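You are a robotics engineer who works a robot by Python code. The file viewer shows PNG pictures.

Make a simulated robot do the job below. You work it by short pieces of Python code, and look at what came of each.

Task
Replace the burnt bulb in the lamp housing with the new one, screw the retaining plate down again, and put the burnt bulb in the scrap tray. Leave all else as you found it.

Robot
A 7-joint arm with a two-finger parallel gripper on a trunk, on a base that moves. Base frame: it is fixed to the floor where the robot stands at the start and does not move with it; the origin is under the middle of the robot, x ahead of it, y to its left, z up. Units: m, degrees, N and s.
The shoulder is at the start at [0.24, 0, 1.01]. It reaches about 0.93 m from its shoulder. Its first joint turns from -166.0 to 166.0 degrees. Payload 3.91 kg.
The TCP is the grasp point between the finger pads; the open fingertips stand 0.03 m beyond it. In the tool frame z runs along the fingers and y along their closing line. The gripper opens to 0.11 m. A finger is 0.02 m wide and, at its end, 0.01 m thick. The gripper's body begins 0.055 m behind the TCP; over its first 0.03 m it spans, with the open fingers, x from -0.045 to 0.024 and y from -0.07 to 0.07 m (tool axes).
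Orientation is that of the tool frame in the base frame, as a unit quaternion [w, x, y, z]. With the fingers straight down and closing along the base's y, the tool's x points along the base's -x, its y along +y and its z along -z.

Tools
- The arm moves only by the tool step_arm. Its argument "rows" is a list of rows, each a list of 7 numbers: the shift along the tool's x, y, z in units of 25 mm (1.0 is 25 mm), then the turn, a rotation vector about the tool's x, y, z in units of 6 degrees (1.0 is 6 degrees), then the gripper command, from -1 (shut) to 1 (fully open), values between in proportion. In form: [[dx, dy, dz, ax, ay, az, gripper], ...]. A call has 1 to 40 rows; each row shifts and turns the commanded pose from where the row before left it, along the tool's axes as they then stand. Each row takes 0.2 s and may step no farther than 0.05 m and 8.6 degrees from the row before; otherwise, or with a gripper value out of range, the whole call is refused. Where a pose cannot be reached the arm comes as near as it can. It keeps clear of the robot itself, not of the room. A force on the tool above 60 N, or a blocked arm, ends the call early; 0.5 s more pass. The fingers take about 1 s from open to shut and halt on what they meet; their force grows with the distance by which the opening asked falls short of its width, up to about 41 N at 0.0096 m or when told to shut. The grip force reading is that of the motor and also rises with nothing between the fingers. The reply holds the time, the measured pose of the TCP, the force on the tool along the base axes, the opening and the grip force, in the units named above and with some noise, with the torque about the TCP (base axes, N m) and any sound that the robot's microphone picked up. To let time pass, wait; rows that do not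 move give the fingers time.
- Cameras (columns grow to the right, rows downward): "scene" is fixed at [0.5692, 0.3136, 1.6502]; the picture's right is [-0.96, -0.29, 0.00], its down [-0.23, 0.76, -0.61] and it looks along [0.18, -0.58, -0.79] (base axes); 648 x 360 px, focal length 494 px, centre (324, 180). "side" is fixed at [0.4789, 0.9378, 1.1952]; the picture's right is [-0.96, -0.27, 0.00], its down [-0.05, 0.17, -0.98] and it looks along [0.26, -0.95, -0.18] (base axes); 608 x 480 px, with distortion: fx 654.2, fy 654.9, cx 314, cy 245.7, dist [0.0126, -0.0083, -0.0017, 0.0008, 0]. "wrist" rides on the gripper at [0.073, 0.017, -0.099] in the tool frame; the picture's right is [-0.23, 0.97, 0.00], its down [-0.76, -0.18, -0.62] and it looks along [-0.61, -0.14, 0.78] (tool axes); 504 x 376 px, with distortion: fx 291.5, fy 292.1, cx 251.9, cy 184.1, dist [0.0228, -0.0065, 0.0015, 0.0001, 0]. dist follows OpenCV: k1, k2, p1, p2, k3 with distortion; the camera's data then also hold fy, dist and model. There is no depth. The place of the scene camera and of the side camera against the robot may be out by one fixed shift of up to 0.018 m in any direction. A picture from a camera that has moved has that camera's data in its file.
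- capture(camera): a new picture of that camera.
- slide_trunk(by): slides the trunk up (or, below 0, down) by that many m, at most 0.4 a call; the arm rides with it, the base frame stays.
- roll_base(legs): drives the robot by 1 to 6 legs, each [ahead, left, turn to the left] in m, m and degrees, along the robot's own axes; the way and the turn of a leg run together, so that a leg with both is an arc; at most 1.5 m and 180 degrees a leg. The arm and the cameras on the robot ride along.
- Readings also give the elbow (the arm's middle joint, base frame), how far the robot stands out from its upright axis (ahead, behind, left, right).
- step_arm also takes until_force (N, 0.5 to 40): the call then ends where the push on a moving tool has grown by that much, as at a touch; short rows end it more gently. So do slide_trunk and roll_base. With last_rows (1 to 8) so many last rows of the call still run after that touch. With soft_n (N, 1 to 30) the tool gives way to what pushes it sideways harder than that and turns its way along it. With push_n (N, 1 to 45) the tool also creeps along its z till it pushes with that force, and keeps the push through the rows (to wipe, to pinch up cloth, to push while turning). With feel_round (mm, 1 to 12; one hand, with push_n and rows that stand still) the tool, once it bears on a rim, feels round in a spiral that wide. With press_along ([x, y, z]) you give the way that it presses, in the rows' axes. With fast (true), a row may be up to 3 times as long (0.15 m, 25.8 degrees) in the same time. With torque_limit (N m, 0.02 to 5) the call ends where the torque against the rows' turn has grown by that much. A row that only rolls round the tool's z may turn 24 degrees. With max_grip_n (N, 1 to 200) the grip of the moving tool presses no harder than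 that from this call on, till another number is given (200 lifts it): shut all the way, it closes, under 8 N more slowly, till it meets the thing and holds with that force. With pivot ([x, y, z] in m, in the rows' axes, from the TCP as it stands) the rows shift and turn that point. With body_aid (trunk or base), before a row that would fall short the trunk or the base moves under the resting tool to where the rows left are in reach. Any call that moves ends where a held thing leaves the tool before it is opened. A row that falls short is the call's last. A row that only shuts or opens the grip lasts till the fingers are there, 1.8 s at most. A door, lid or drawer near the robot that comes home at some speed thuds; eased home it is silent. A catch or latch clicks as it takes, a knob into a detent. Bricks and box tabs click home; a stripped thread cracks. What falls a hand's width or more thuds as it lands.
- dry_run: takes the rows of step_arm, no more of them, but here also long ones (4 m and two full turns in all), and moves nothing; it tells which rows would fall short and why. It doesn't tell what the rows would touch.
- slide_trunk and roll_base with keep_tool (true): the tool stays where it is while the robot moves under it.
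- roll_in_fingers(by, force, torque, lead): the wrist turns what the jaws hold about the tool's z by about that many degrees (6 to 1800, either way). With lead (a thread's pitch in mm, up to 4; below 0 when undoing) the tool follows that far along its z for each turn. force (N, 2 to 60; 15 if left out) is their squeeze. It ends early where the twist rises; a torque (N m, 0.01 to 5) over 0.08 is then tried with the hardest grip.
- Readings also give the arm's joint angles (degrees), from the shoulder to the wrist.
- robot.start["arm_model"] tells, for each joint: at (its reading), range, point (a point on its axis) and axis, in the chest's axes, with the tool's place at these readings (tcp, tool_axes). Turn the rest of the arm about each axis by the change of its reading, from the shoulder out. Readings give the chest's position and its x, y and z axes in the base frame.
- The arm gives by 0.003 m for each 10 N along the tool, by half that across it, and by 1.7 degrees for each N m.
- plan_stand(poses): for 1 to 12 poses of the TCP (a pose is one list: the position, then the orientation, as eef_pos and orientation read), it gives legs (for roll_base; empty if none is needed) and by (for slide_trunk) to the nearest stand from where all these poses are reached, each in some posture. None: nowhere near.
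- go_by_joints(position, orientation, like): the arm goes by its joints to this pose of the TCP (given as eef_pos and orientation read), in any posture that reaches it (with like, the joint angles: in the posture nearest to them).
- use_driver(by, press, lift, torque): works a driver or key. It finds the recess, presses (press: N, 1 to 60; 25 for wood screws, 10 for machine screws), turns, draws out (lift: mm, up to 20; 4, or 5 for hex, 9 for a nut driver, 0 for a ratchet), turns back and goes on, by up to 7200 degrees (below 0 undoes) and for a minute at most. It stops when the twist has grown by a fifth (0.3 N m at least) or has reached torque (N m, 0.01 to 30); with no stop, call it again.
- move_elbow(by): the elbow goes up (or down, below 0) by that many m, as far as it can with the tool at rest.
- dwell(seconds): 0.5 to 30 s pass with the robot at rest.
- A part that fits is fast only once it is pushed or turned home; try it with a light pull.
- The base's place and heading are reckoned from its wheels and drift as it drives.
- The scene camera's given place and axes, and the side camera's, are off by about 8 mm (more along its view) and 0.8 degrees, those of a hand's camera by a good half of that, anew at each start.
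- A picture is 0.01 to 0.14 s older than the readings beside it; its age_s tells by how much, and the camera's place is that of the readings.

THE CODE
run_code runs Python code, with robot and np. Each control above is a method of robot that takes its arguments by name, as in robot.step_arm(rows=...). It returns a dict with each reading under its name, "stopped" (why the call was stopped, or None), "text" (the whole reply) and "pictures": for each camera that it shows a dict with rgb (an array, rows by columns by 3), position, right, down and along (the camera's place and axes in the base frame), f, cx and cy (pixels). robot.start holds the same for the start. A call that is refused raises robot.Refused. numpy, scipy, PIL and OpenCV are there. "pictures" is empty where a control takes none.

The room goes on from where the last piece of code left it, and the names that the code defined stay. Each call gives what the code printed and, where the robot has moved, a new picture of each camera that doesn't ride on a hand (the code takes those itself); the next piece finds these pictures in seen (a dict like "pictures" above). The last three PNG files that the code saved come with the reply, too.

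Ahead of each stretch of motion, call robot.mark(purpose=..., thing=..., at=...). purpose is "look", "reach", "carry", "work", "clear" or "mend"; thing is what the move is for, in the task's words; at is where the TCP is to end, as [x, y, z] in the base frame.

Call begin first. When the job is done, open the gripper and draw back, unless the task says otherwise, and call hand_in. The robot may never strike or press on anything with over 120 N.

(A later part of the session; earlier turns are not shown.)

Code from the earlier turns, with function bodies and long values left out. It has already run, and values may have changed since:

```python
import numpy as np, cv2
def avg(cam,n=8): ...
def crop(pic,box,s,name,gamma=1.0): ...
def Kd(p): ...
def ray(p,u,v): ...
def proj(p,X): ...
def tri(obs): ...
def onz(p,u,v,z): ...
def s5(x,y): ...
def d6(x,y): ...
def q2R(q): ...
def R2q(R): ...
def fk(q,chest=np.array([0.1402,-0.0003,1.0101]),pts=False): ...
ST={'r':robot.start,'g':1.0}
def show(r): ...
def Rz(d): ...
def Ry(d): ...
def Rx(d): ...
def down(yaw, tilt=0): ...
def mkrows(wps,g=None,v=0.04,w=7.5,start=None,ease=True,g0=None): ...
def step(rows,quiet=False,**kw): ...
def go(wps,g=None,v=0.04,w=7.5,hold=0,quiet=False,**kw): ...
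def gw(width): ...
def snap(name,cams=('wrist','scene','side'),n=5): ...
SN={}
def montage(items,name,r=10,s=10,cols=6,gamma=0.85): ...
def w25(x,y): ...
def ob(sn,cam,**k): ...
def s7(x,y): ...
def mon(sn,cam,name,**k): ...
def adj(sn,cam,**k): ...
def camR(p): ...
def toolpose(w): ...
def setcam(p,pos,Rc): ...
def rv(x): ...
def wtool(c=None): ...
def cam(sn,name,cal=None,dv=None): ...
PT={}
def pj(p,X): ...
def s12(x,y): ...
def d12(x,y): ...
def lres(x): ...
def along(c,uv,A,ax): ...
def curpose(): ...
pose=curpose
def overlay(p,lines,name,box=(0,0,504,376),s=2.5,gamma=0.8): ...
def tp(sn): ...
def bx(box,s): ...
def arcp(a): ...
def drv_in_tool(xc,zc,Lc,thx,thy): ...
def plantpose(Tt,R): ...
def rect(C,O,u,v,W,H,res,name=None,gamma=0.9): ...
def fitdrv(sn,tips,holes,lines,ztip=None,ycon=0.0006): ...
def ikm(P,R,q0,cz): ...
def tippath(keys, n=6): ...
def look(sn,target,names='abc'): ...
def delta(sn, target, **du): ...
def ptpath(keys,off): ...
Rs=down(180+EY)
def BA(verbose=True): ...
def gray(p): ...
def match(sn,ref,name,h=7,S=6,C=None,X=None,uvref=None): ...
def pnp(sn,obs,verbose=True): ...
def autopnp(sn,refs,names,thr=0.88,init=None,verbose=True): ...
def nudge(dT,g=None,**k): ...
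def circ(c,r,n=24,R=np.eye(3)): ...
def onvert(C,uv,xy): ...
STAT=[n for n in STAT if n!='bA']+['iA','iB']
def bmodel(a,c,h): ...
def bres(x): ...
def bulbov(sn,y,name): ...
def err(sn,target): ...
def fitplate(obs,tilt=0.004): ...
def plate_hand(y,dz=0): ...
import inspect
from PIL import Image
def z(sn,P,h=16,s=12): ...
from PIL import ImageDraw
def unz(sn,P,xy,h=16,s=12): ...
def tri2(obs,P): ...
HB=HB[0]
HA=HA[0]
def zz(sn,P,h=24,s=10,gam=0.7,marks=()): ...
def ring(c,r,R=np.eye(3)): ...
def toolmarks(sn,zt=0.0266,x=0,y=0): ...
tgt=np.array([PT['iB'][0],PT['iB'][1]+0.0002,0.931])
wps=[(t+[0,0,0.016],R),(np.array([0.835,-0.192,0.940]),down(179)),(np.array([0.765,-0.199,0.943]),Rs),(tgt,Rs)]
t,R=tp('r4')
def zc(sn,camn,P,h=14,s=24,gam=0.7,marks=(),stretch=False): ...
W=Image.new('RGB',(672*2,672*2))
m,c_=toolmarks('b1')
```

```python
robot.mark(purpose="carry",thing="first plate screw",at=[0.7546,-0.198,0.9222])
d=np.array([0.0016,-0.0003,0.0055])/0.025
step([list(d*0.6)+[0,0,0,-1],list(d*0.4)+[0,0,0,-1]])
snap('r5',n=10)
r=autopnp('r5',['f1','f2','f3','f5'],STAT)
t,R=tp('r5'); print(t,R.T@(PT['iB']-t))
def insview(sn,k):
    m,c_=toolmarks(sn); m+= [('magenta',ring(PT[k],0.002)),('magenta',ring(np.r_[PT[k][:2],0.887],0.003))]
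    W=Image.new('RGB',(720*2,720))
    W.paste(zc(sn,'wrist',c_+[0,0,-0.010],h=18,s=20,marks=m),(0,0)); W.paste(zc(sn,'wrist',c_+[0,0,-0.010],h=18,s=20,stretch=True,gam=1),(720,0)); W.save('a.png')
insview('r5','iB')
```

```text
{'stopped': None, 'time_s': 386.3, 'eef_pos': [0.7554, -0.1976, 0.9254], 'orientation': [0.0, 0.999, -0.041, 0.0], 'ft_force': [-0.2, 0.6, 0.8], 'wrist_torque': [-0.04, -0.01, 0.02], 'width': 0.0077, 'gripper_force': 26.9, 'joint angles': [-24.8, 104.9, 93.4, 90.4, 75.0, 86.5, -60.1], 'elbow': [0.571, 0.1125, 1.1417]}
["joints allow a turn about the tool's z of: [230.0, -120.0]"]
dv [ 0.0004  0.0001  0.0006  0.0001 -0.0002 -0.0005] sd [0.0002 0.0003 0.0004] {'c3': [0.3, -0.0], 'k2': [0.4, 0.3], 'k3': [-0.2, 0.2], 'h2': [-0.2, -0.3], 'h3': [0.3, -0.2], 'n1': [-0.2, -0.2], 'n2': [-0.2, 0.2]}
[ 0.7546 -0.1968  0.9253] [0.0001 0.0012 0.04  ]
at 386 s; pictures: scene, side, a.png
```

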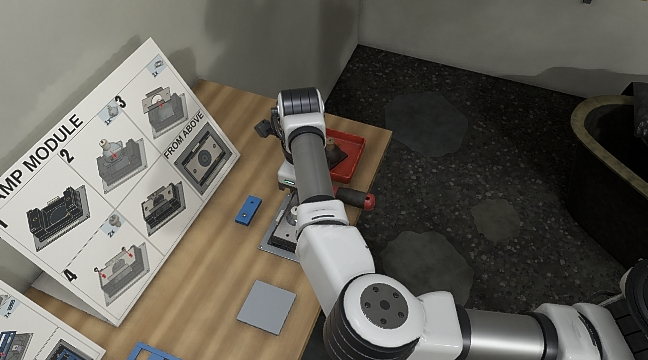

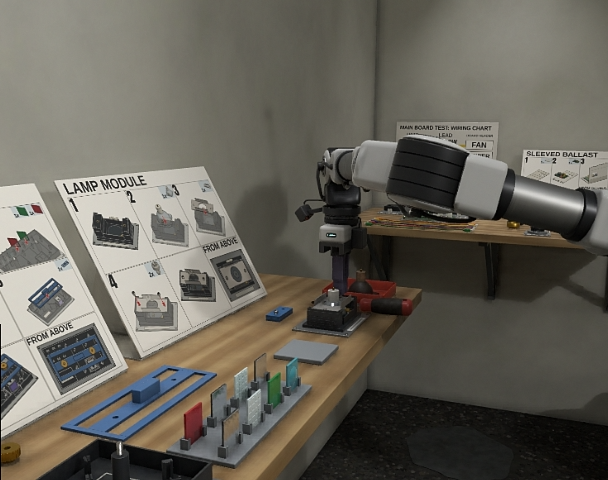

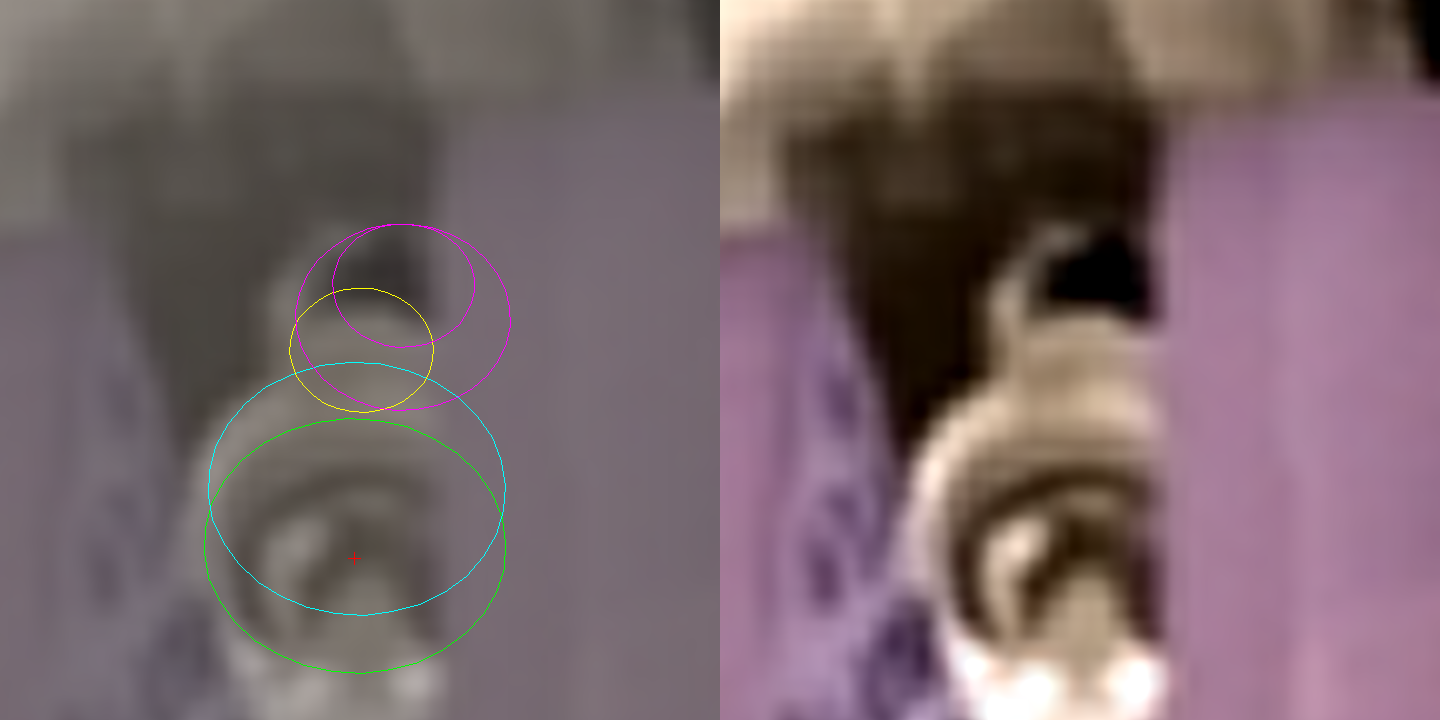

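```python
rows=[[0.0002/0.025,0.0006/0.025,0.0008/0.025,0,0,0,-1]]+[[0,0,0.0007/0.025,0,0,0,-1]]*7
step(rows,until_force=3)
snap('r6',n=10)
r=autopnp('r6',['f1','f2','f3','f5'],STAT)
t,R=tp('r6'); print(t,R.T@(PT['iB']-t))
insview('r6','iB')
```

```text
{'stopped': "stopped in row 8: the force on the tool changed by as much as was asked; the commanded pose now lies on the row's line, as far along as the tool got", 'time_s': 388.4, 'eef_pos': [0.7559, -0.1978, 0.9206], 'orientation': [0.0, 0.999, -0.041, 0.0], 'ft_force': [-0.1, 0.6, 0.5], 'wrist_torque': [0.03, -0.07, -0.01], 'width': 0.0077, 'gripper_force': 28.2, 'joint angles': [-24.7, 104.6, 93.7, 90.4, 75.3, 86.2, -60.1], 'elbow': [0.5697, 0.1155, 1.1394]}
["joints allow a turn about the tool's z of: [230.0, -120.0]", "stopped in row 8: the force on the tool changed by as much as was asked; the commanded pose now lies on the row's line, as far along as the tool got"]
dv [-0.0001 -0.0003  0.0001 -0.0005 -0.0002 -0.002 ] sd [0.0002 0.0003 0.0004] {'c3': [0.3, -0.2], 'k2': [0.5, 0.2], 'k3': [-0.2, 0.1], 'h2': [-0.2, -0.2], 'h3': [0.3, -0.2], 'n1': [-0.3, -0.0], 'n2': [-0.2, 0.3]}
[ 0.7551 -0.1973  0.9215] [-0.0005  0.0009  0.0363]
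at 388 s; pictures: scene, side, a.png
```

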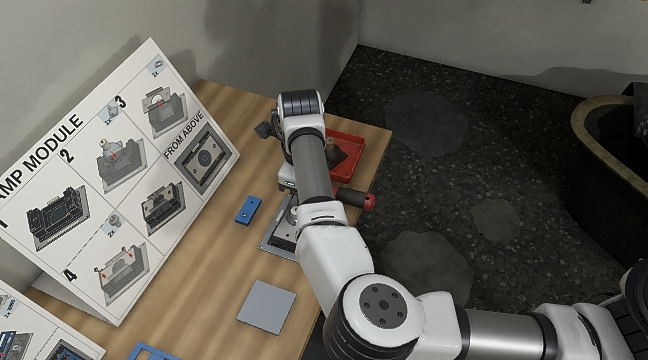

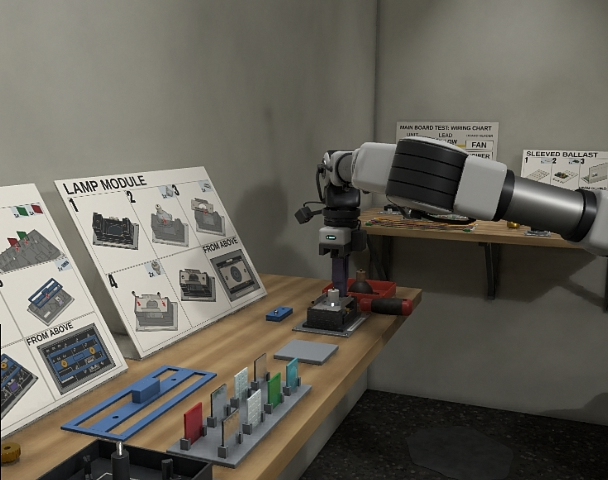

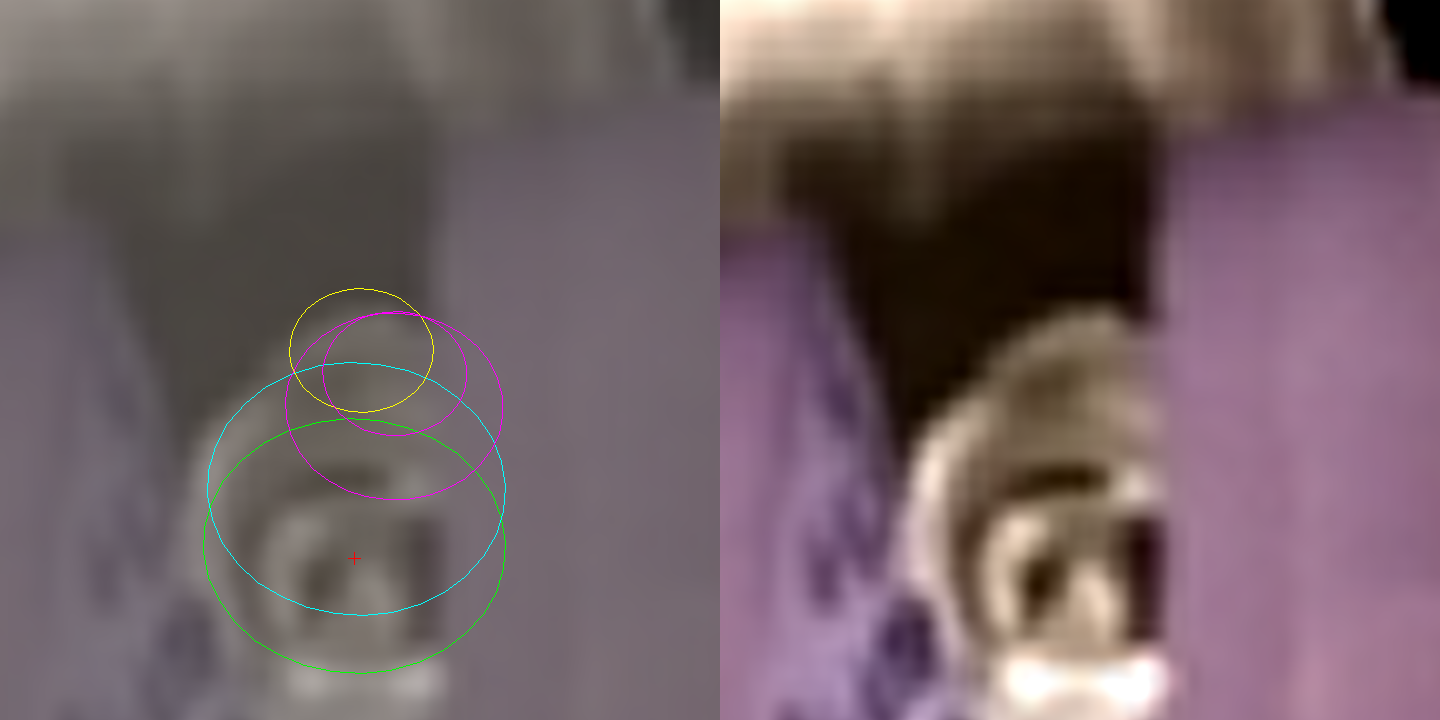

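```python
robot.mark(purpose="work",thing="first plate screw",at=[0.7546,-0.198,0.921])
rows=[[-0.0004/0.025,0.0004/0.025,0,0,0,0,-1],[0,0,0,0,0,0,-1],[0,0,0,0,0,1.5,-1]]+[[0,0,0,0,0,2.5,-1]]*13+[[0,0,0,0,0,1.5,-1]]
print(robot.dry_run(rows=rows)['text'])
step(rows,push_n=4)
snap('r7',n=8)
crop(SN['r7']['wrist'],(0,0,504,376),2.5,'b.png',0.7)
r=autopnp('r7',['o1','o2','o3'],STAT)
t,R=tp('r7'); print(t,R.T@(PT['iB']-t))
insview('r7','iB')
```

```text
every row is in reach
{'stopped': None, 'time_s': 392.2, 'eef_pos': [0.7536, -0.1959, 0.9211], 'orientation': [-0.001, 0.323, 0.946, -0.002], 'ft_force': [-3.2, 2.1, 2.2], 'wrist_torque': [0.09, 0.13, -0.02], 'width': 0.0078, 'gripper_force': 27.6, 'joint angles': [-24.7, 96.1, 85.3, 90.6, 83.5, 94.5, 151.2], 'elbow': [0.5786, 0.1176, 1.0919]}
["joints allow a turn about the tool's z of: [20.0, -330.0]"]
dv [-0.0002 -0.0004 -0.0003 -0.0023 -0.0029  0.0008] sd [0.0003 0.0002 0.0003] {'c1': [0.1, 0.3], 'c3': [-0.3, 0.2], 'k1': [0.4, 0.3], 'h2': [-0.1, -0.7], 'h4': [-2.2, -1.2], 'e4': [0.3, 0.2], 'iA': [0.4, 0.3]}
[ 0.7536 -0.1971  0.9212] [-0.0012 -0.0001  0.036 ]
at 392 s; pictures: scene, side, b.png, a.png
```

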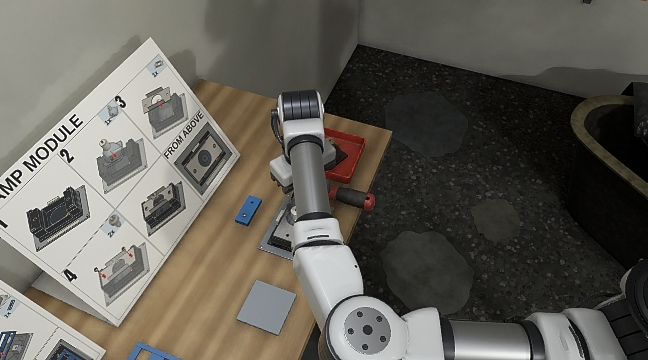

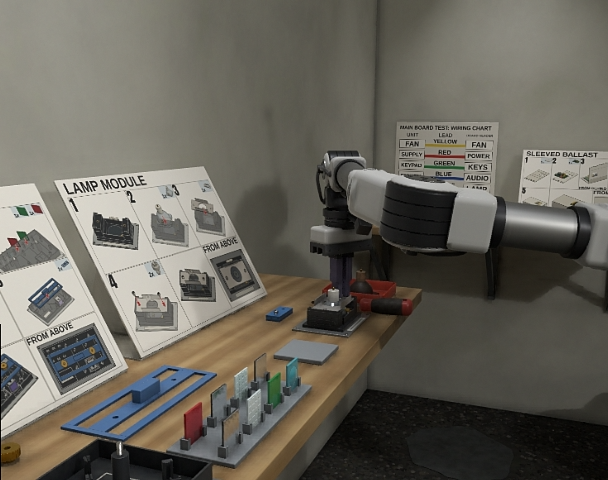

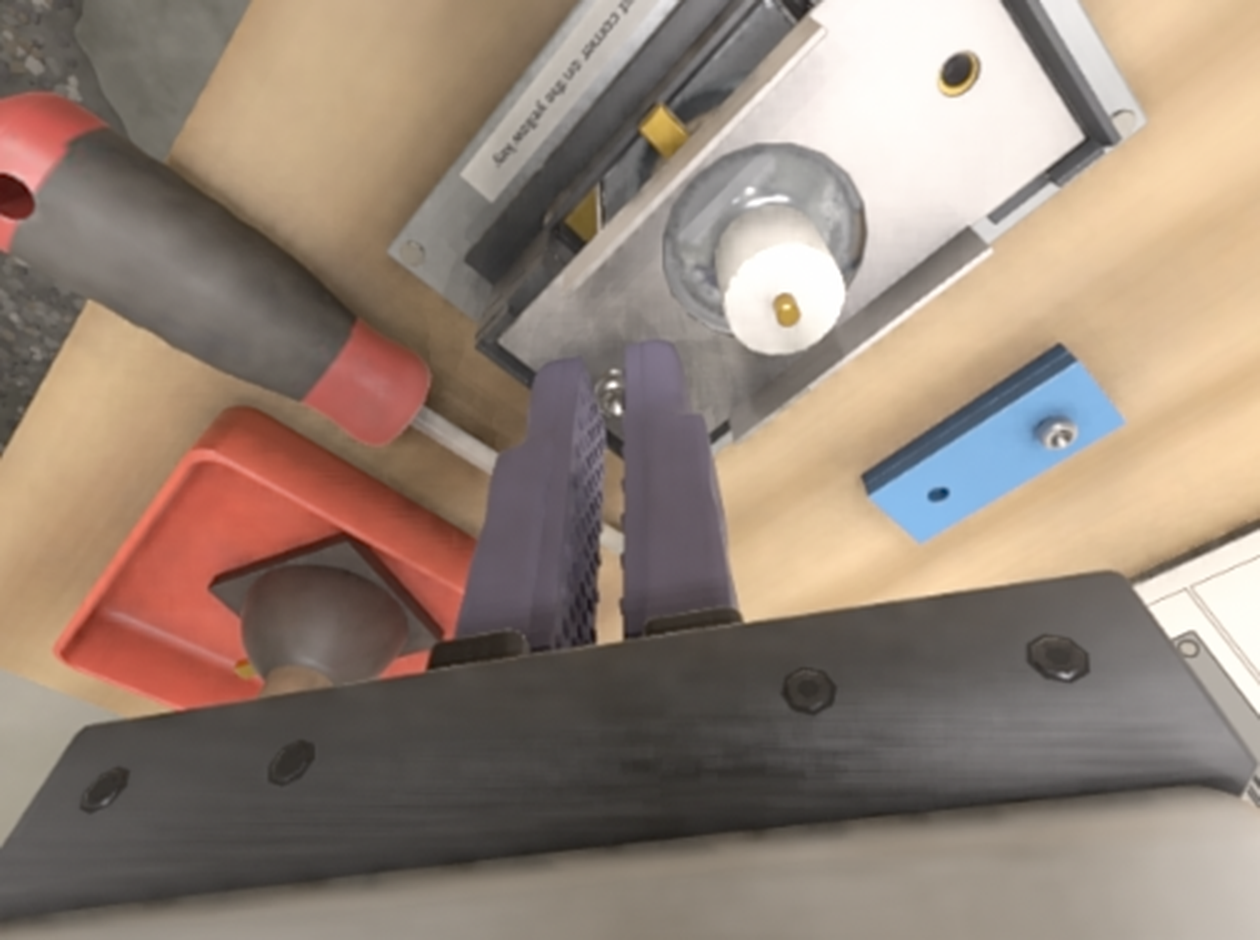

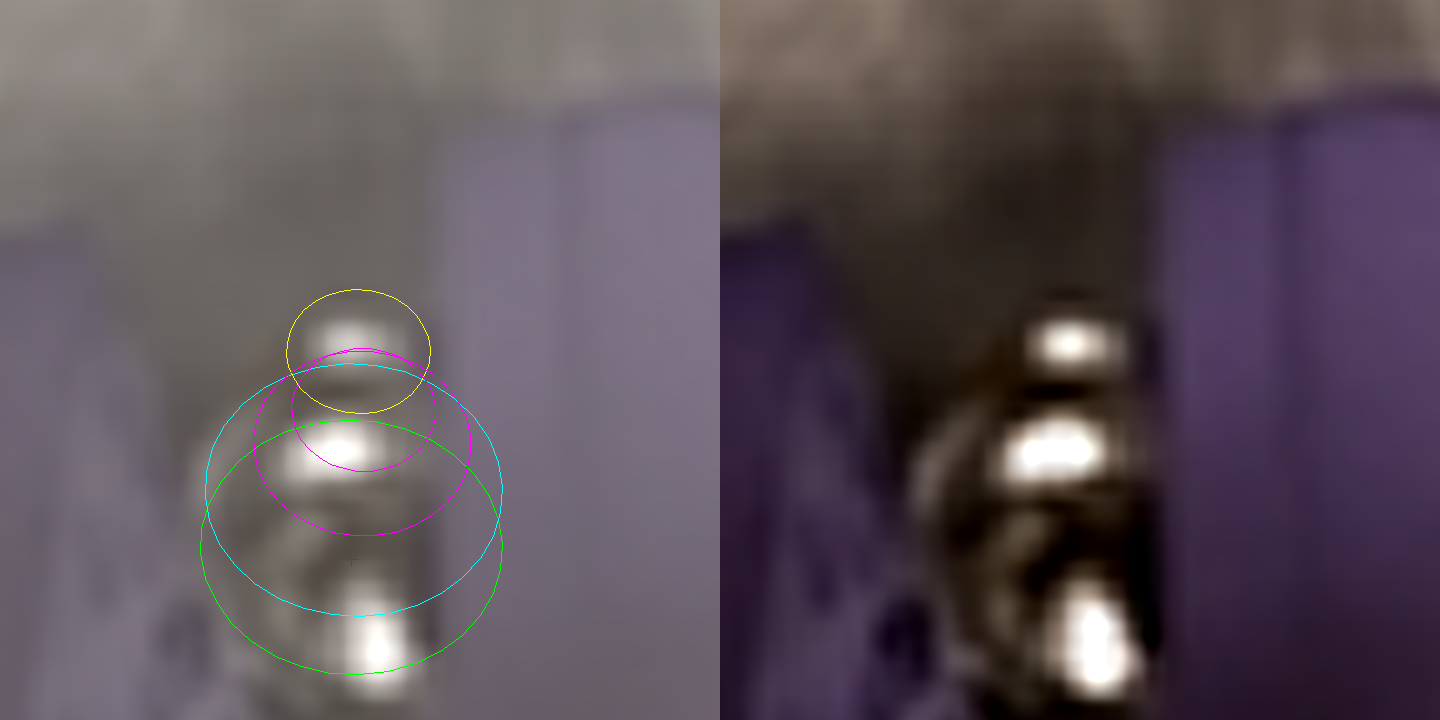

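```python
r=robot.dwell(seconds=0.5); ST['r']=r; print(r['ft_force'],r['eef_pos'])
step([[0,0,-0.001/0.025,0,0,0,-1],[0,0,-0.001/0.025,0,0,0,-1],[0,0,0,0,0,0,-1],[0,0,0,0,0,0,-1],[0,0,0,0,0,0,-1]])
snap('r8',n=8)
r=autopnp('r8',['o1','o2','o3'],[k for k in STAT if k!='h4'])
t,R=tp('r8'); print(t,R.T@(PT['iB']-t))
insview('r8','iB')
```

```text
[-4.0, 2.7, 2.3] [0.7535, -0.1959, 0.9211]
{'stopped': None, 'time_s': 393.8, 'eef_pos': [0.7535, -0.196, 0.9211], 'orientation': [0.0, 0.325, 0.946, 0.001], 'ft_force': [-3.2, 2.7, 0.0], 'wrist_torque': [0.06, 0.12, 0.03], 'width': 0.0078, 'gripper_force': 27.4, 'joint angles': [-24.7, 96.2, 85.4, 90.7, 83.7, 94.5, 151.3], 'elbow': [0.5787, 0.1143, 1.094]}
['mean force: [-3.4, 1.72, 0.25]', "joints allow a turn about the tool's z of: [20.0, -330.0]"]
dv [ 0.0004 -0.0011 -0.0001 -0.0045 -0.0016 -0.0011] sd [0.0003 0.0002 0.0004] {'c3': [-0.4, 0.5], 'k1': [0.1, 0.0], 'h2': [0.0, -0.6], 'e4': [-0.0, 0.5], 'iA': [0.2, -0.1]}
[ 0.754  -0.1972  0.9211] [-0.0009 -0.0004  0.0359]
at 394 s; pictures: scene, side, a.png
```

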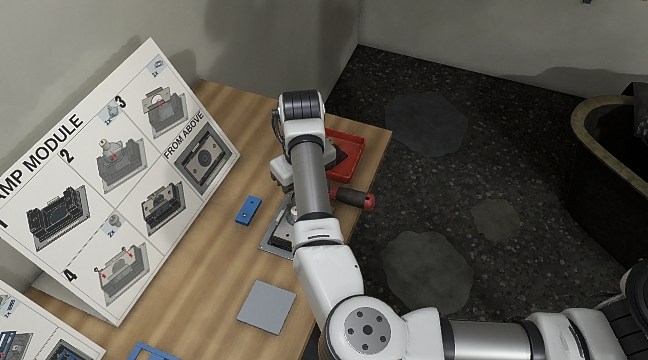

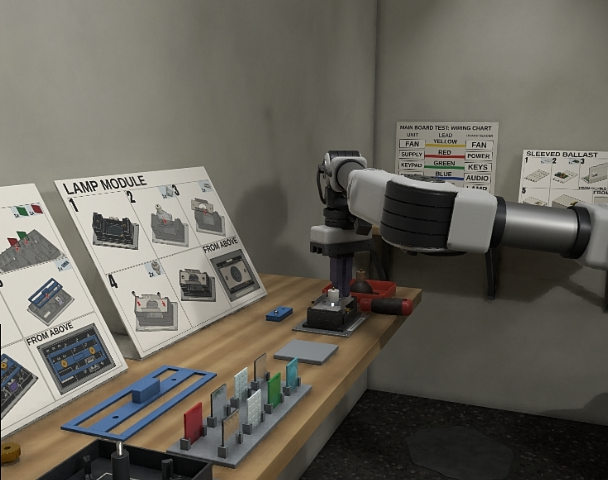

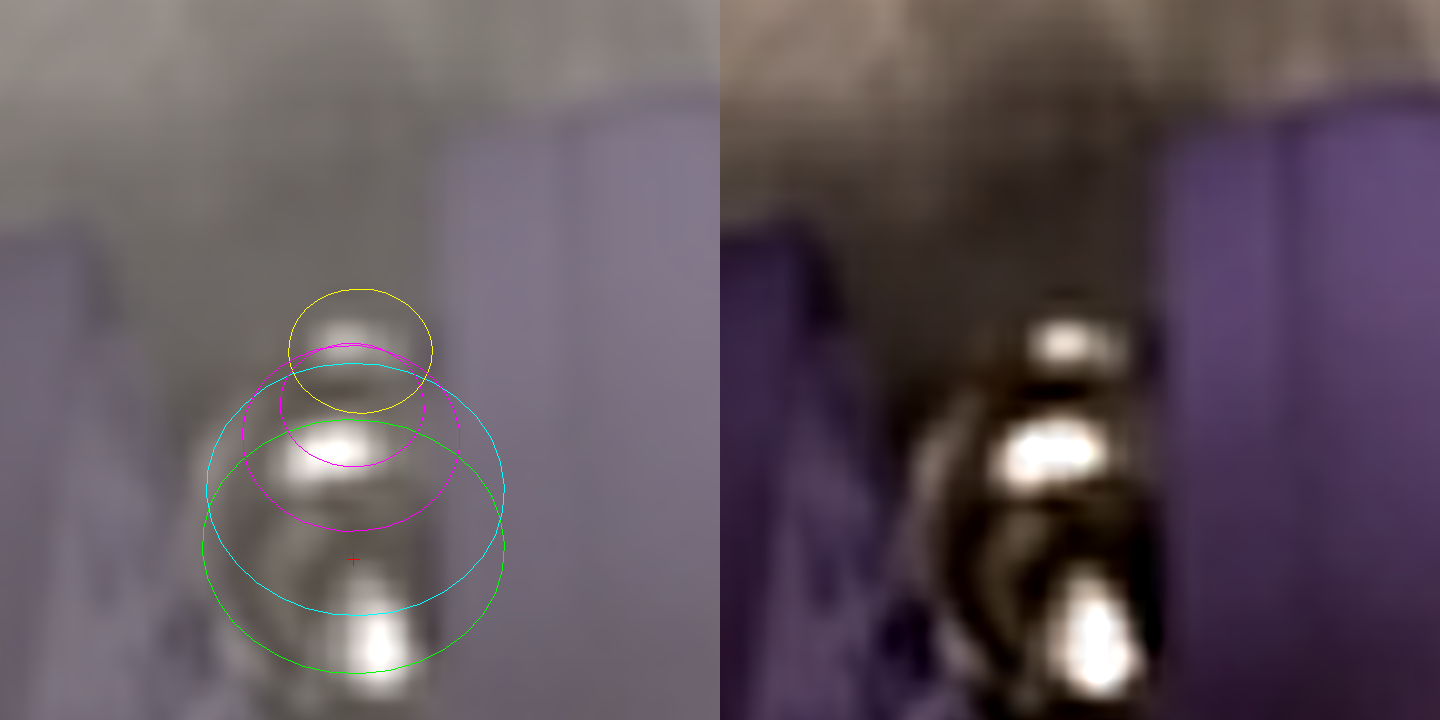

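```python
step([[0,0,-0.0015/0.025,0,0,0,-1],[0,0,0,0,0,0,-1],[0,0,0,0,0,0,-1],[0,0,0,0,0,0,-1]])
snap('r9',n=8)
r=autopnp('r9',['o1','o2','o3'],[k for k in STAT if k!='h4'])
t,R=tp('r9'); print(t,R.T@(PT['iB']-t))
insview('r9','iB')
```

```text
{'stopped': None, 'time_s': 394.7, 'eef_pos': [0.7535, -0.196, 0.9211], 'orientation': [0.0, 0.325, 0.946, 0.001], 'ft_force': [-3.1, 1.4, -3.2], 'wrist_torque': [0.03, 0.11, 0.01], 'width': 0.0078, 'gripper_force': 27.6, 'joint angles': [-24.7, 96.3, 85.4, 90.7, 83.7, 94.6, 151.3], 'elbow': [0.5787, 0.1143, 1.094]}
['mean force: [-3.39, 1.3, -3.13]', "joints allow a turn about the tool's z of: [20.0, -330.0]"]
dv [ 0.0004 -0.0012 -0.0001 -0.0044 -0.0014 -0.0012] sd [0.0003 0.0002 0.0003] {'c3': [-0.4, 0.6], 'k1': [0.1, 0.0], 'h2': [-0.0, -0.6], 'e4': [0.0, 0.5], 'iA': [0.2, -0.1]}
[ 0.754  -0.1972  0.9211] [-0.0009 -0.0004  0.0359]
at 395 s; pictures: scene, side, a.png
```

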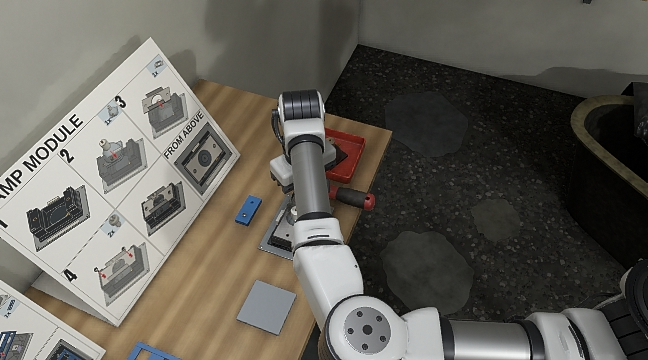

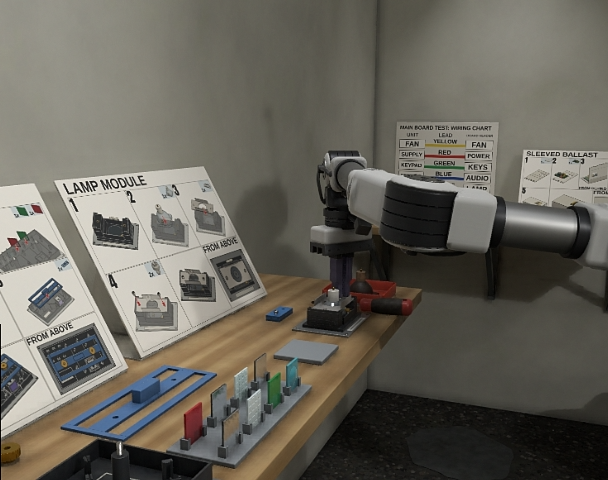

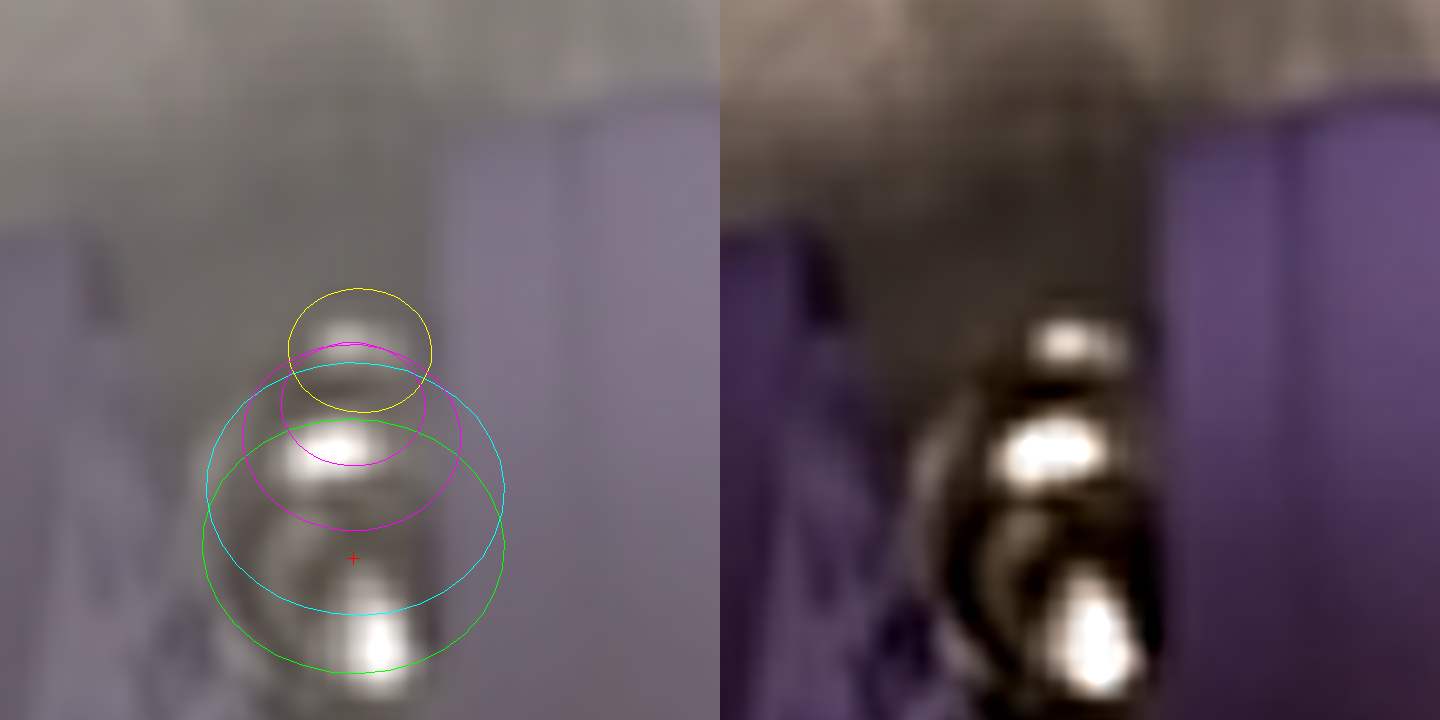

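```python
t,R=pose()
d=R.T@np.array([-0.0012,0.0005,-0.0015])/0.025
step([list(d)+[0,0,0,-1]])
r=robot.roll_in_fingers(by=360,force=15,lead=0.7); ST['r']=r; print(r['text'])
snap('r10',n=8)
crop(SN['r10']['wrist'],(0,0,504,376),2.5,'b.png',0.7)
```

```text
{'stopped': None, 'time_s': 395.1, 'eef_pos': [0.7535, -0.196, 0.9211], 'orientation': [-0.001, 0.324, 0.946, 0.001], 'ft_force': [-0.1, 2.1, -0.8], 'wrist_torque': [0.07, -0.01, -0.01], 'width': 0.0078, 'gripper_force': 28.0, 'joint angles': [-24.7, 96.3, 85.4, 90.8, 83.7, 94.6, 151.2], 'elbow': [0.5787, 0.1143, 1.094]}
["joints allow a turn about the tool's z of: [20.0, -330.0]"]
time_s: 419.4
eef_pos: [0.7549, -0.1984, 0.9202]
orientation: [0.0, 0.323, 0.946, -0.001]
ft_force: [0.0, -0.5, 0.0]
mean force: [-0.15, 0.03, -0.09]
wrist_torque: [-0.02, -0.01, -0.03]
width: 0.0146
gripper_force: 0.0
joint angles: [-24.6, 97.2, 86.5, 90.6, 82.8, 93.5, 151.2]
elbow: [0.5786, 0.1177, 1.1]
trunk travel left (down, up): [-0.567, 0.115]
robot x, y, heading: [0.002, -0.0002, 0.1]
stands out: [0.808, 0.34, 0.34, 0.34]
chest position: [0.1404, 0.0005, 1.0525]
chest axes: [[1.0, 0.0, 0.0], [0.0, 1.0, 0.0], [0.0, 0.0, 1.0]]
fingers rolled: 360.0
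strokes: 3
at 419 s; pictures: scene, side, b.png
```

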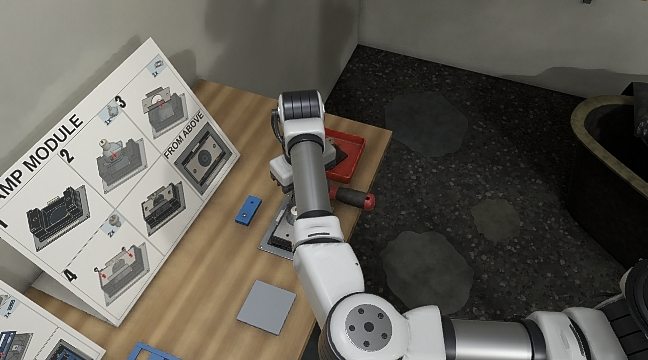

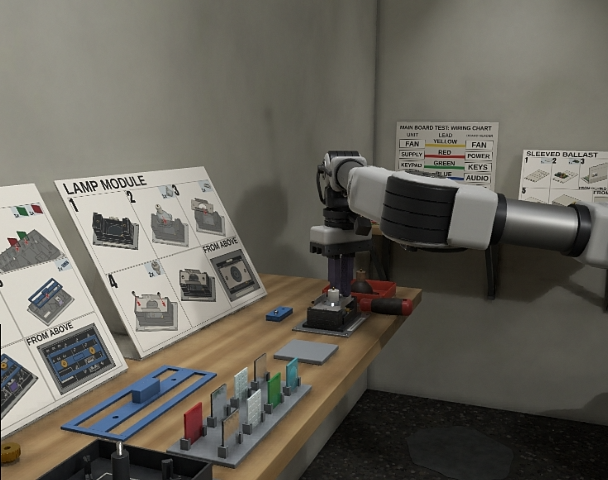

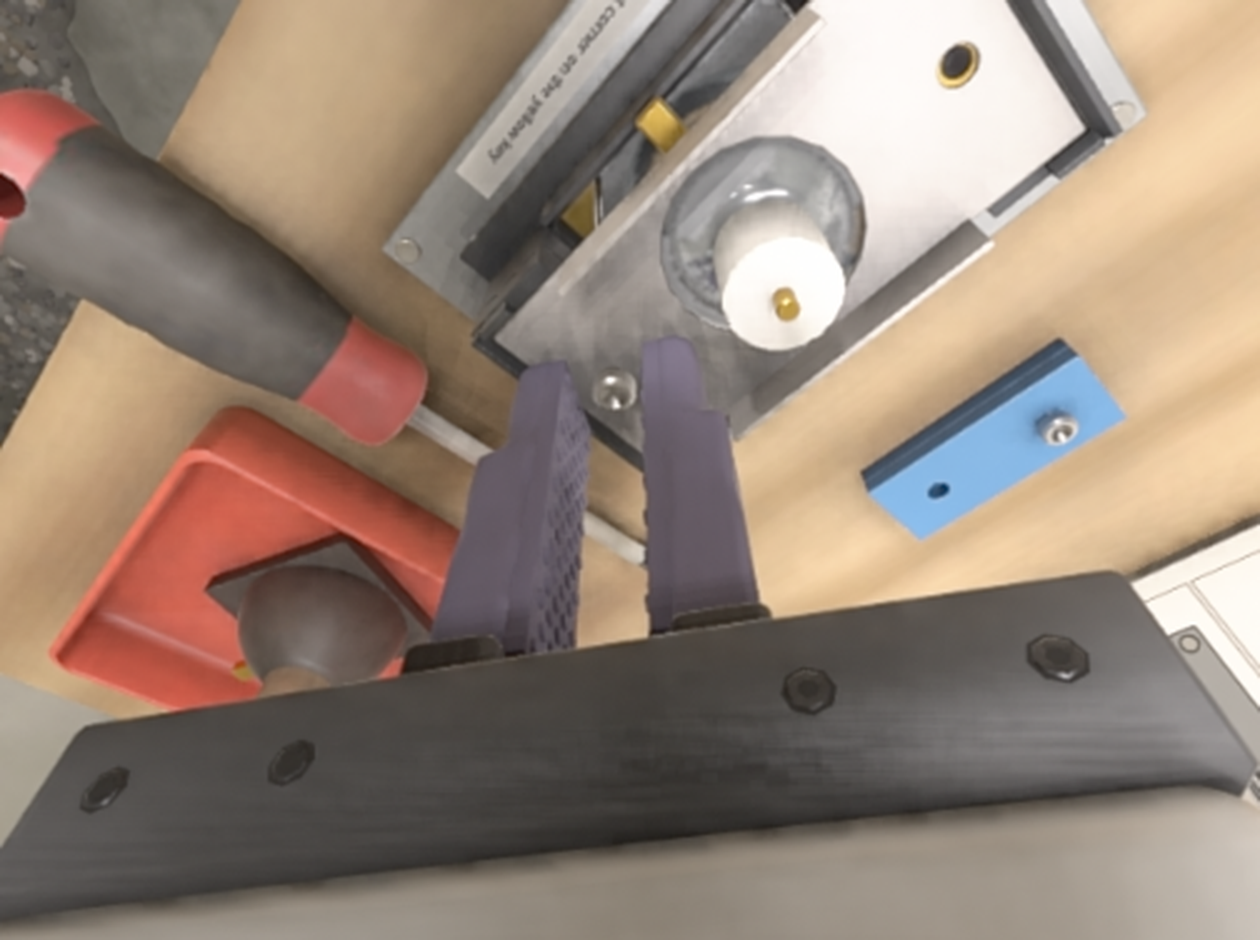

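```python
t,R=pose()
ST['g']=gw(0.0146)
tgt=np.r_[HA[:2],0.867+0.030+0.007]
robot.mark(purpose="reach",thing="second plate screw",at=list(np.round(tgt,4)))
Rq=down(182)
wps=[(t+[0,0,0.02],R),(np.array([0.768,-0.198,0.955]),down(0)),(np.array([0.805,-0.18,0.958]),down(65)),(np.array([0.84,-0.158,0.948]),down(125)),(np.array([0.86,-0.148,0.925]),down(175)),(tgt,Rq)]
rows=np.array(mkrows(wps,g=gw(0.018),w=8.3))
print(len(rows),robot.dry_run(rows=rows.tolist())['text'])
step(rows.tolist(),max_grip_n=25)
snap('u1')
r=autopnp('u1',['b1','b4','b6'],STAT)
t,R=tp('u1'); print(t,R.T@(HA-t))
crop(SN['u1']['wrist'],(0,0,504,376),2.5,'b.png',0.7)
zz('u1',HA,marks=[('red',HA),('lime',ring(HA-[0,0,0.0005],0.004)),('cyan',ring(HA-[0,0,0.0033],0.004))]).save('a.png')
```

```text
28 every row is in reach
{'stopped': None, 'time_s': 425.5, 'eef_pos': [0.8634, -0.146, 0.9043], 'orientation': [-0.002, 1.0, 0.015, -0.002], 'ft_force': [0.1, -0.7, 0.6], 'wrist_torque': [-0.02, 0.02, -0.01], 'width': 0.0176, 'gripper_force': 0.0, 'joint angles': [-18.8, 103.8, 102.6, 65.5, 72.1, 84.9, -46.0], 'elbow': [0.5866, 0.0786, 1.1375]}
["joints allow a turn about the tool's z of: [220.0, -130.0]"]
dv [-0.0002  0.0001  0.0002 -0.      0.0001 -0.0001] sd [0.0013 0.0007 0.0015] {'k2': [-0.0, 0.0]}
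[ 0.8626 -0.1452  0.9055] [0.0008 0.0019 0.0387]
at 425 s; pictures: scene, side, b.png, a.png
```

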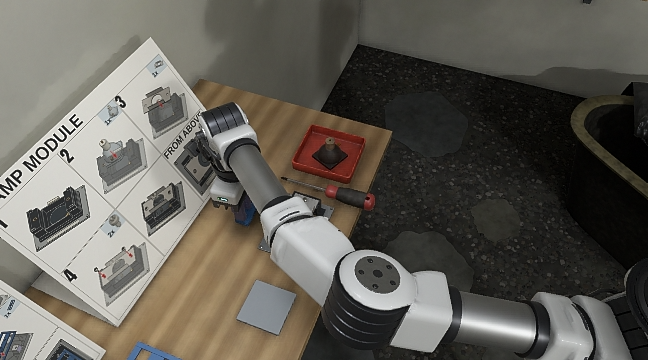

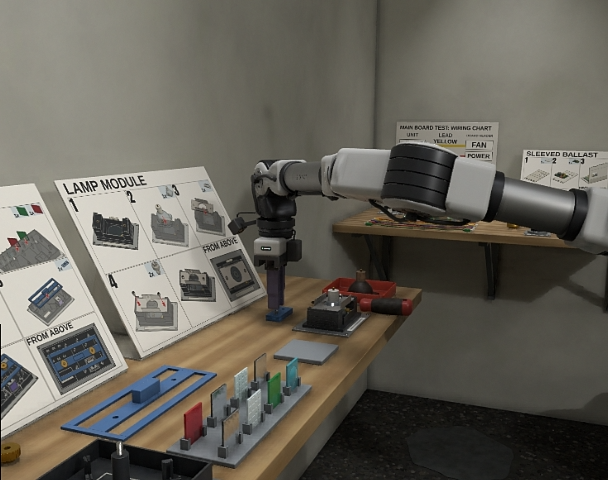

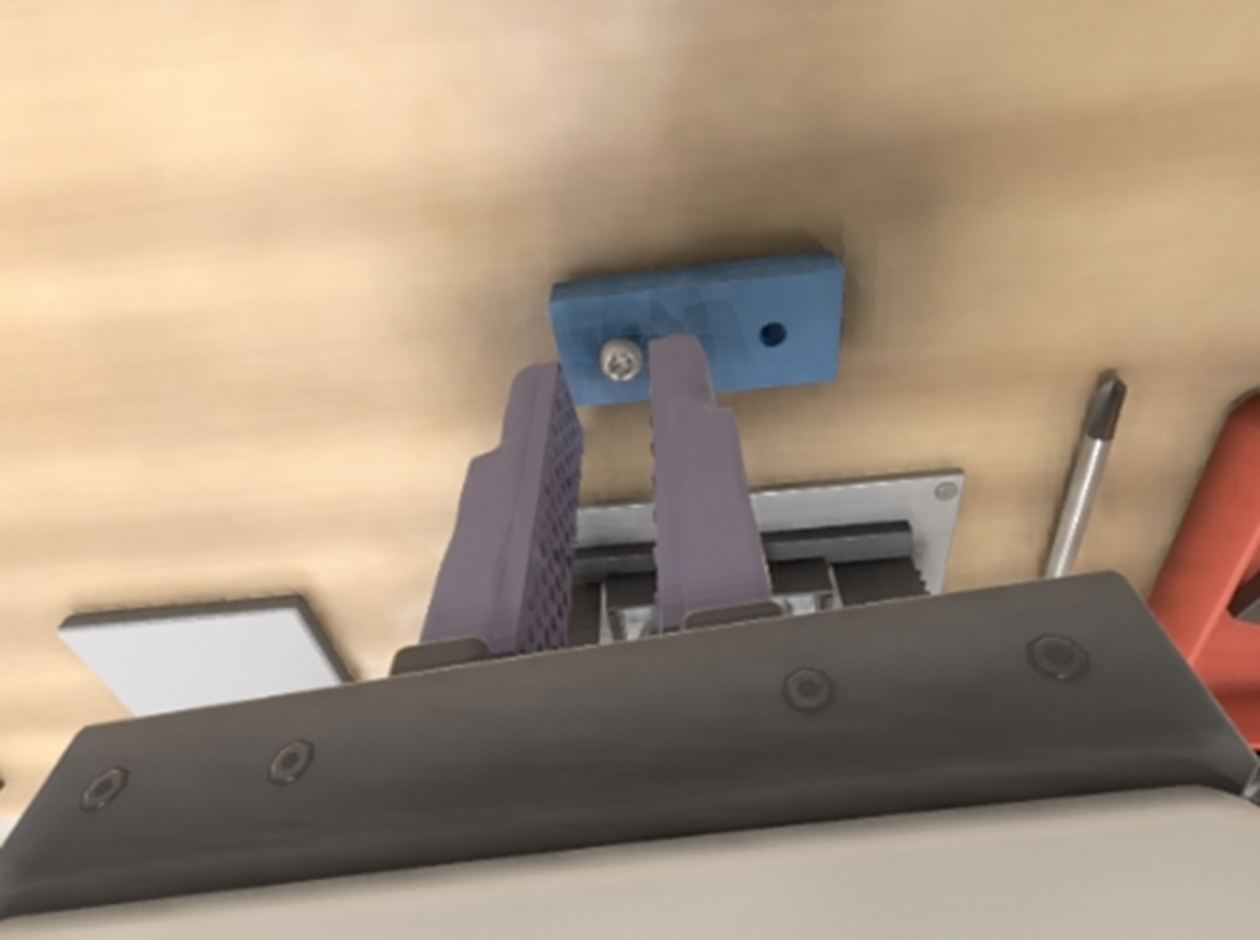

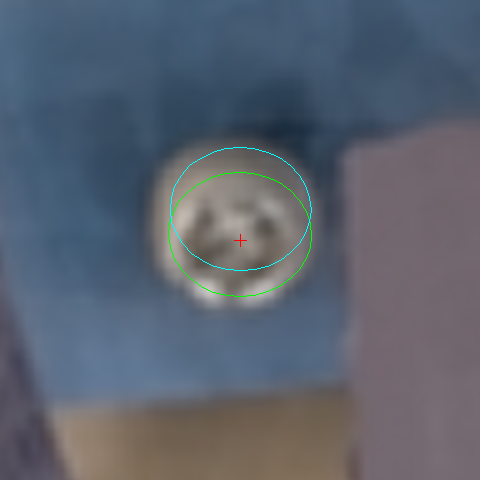

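```python
f=lambda x,y:((x+0.5)/2.5-0.5,(y+0.5)/2.5-0.5)
W=Image.new('RGB',(320*4,320*2))
ks=['e1','e2','e3','e4','bB','k2','c2']
for i,k in enumerate(ks):
    W.paste(zc('u1','wrist',PT[k],h=8,s=20,marks=[('red',PT[k])],stretch=True,gam=1),(320*(i%4),320*(i//4)))
W.save('a.png')
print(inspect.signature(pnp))
```

```text
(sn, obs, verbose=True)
at 425 s; pictures: a.png
```

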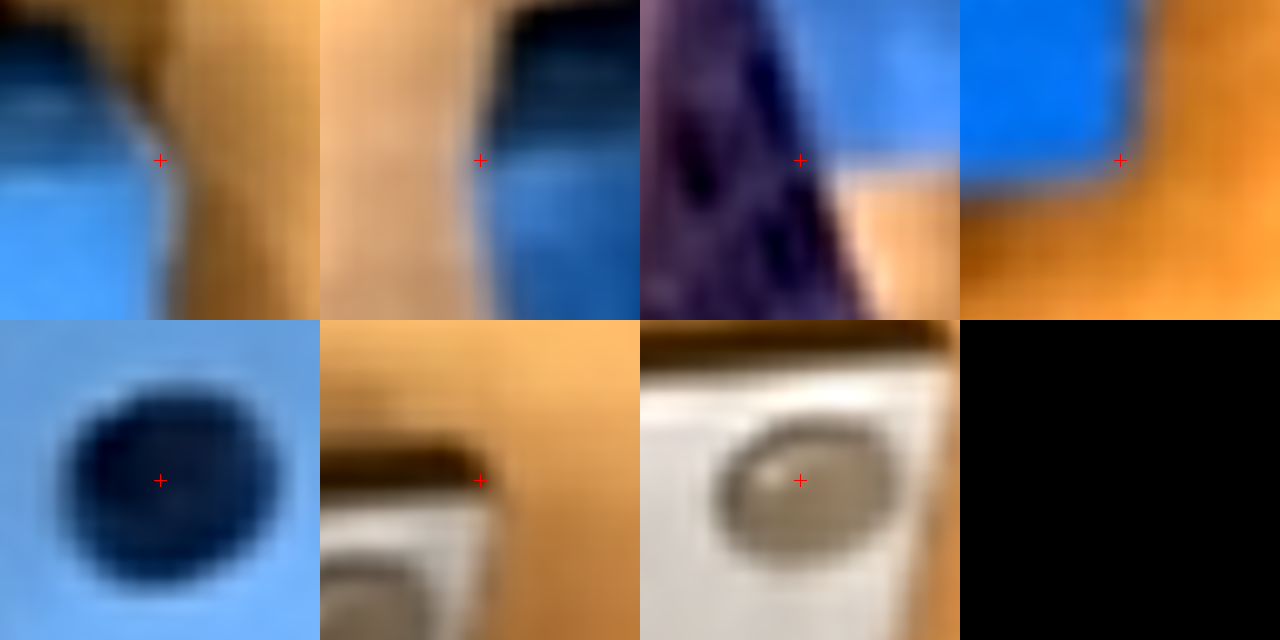

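```python
robot.mark(purpose="reach",thing="second plate screw",at=list(np.round(HA+[0,0,0.0266],4)))
g=gw(0.018)
d=np.array([-0.0002,0.0015,0.0116])/0.025
step([list(d*0.6)+[0,0,0,g],list(d*0.4)+[0,0,0,g]])
snap('u2')
r=autopnp('u2',['b1','b4','b6','b5'],STAT,thr=0.8)
t,R=tp('u2'); print(R.T@(HA-t))
W=Image.new('RGB',(320*4,320*2))
ks=['e1','e2','e3','e4','bB','k2','c2']
for i,k in enumerate(ks):
    W.paste(zc('u2','wrist',PT[k],h=8,s=20,marks=[('red',PT[k])],stretch=True,gam=1),(320*(i%4),320*(i//4)))
W.save('b.png')
m,c_=toolmarks('u2'); zz('u2',c_,marks=m).save('a.png')
```

```text
{'stopped': None, 'time_s': 426.2, 'eef_pos': [0.8646, -0.1464, 0.8932], 'orientation': [-0.002, 1.0, 0.015, -0.002], 'ft_force': [0.2, 0.0, 0.3], 'wrist_torque': [-0.01, -0.03, 0.04], 'width': 0.0176, 'gripper_force': 0.1, 'joint angles': [-18.7, 103.0, 103.1, 65.6, 72.6, 84.1, -46.3], 'elbow': [0.5841, 0.0783, 1.1286]}
["joints allow a turn about the tool's z of: [220.0, -130.0]"]
dv [-0.0001 -0.0005  0.0003 -0.0001  0.      0.0001] sd [0.0014 0.0007 0.0014] {'k2': [0.0, 0.0]}
[0.0004 0.0006 0.0276]
at 426 s; pictures: scene, side, b.png, a.png
```

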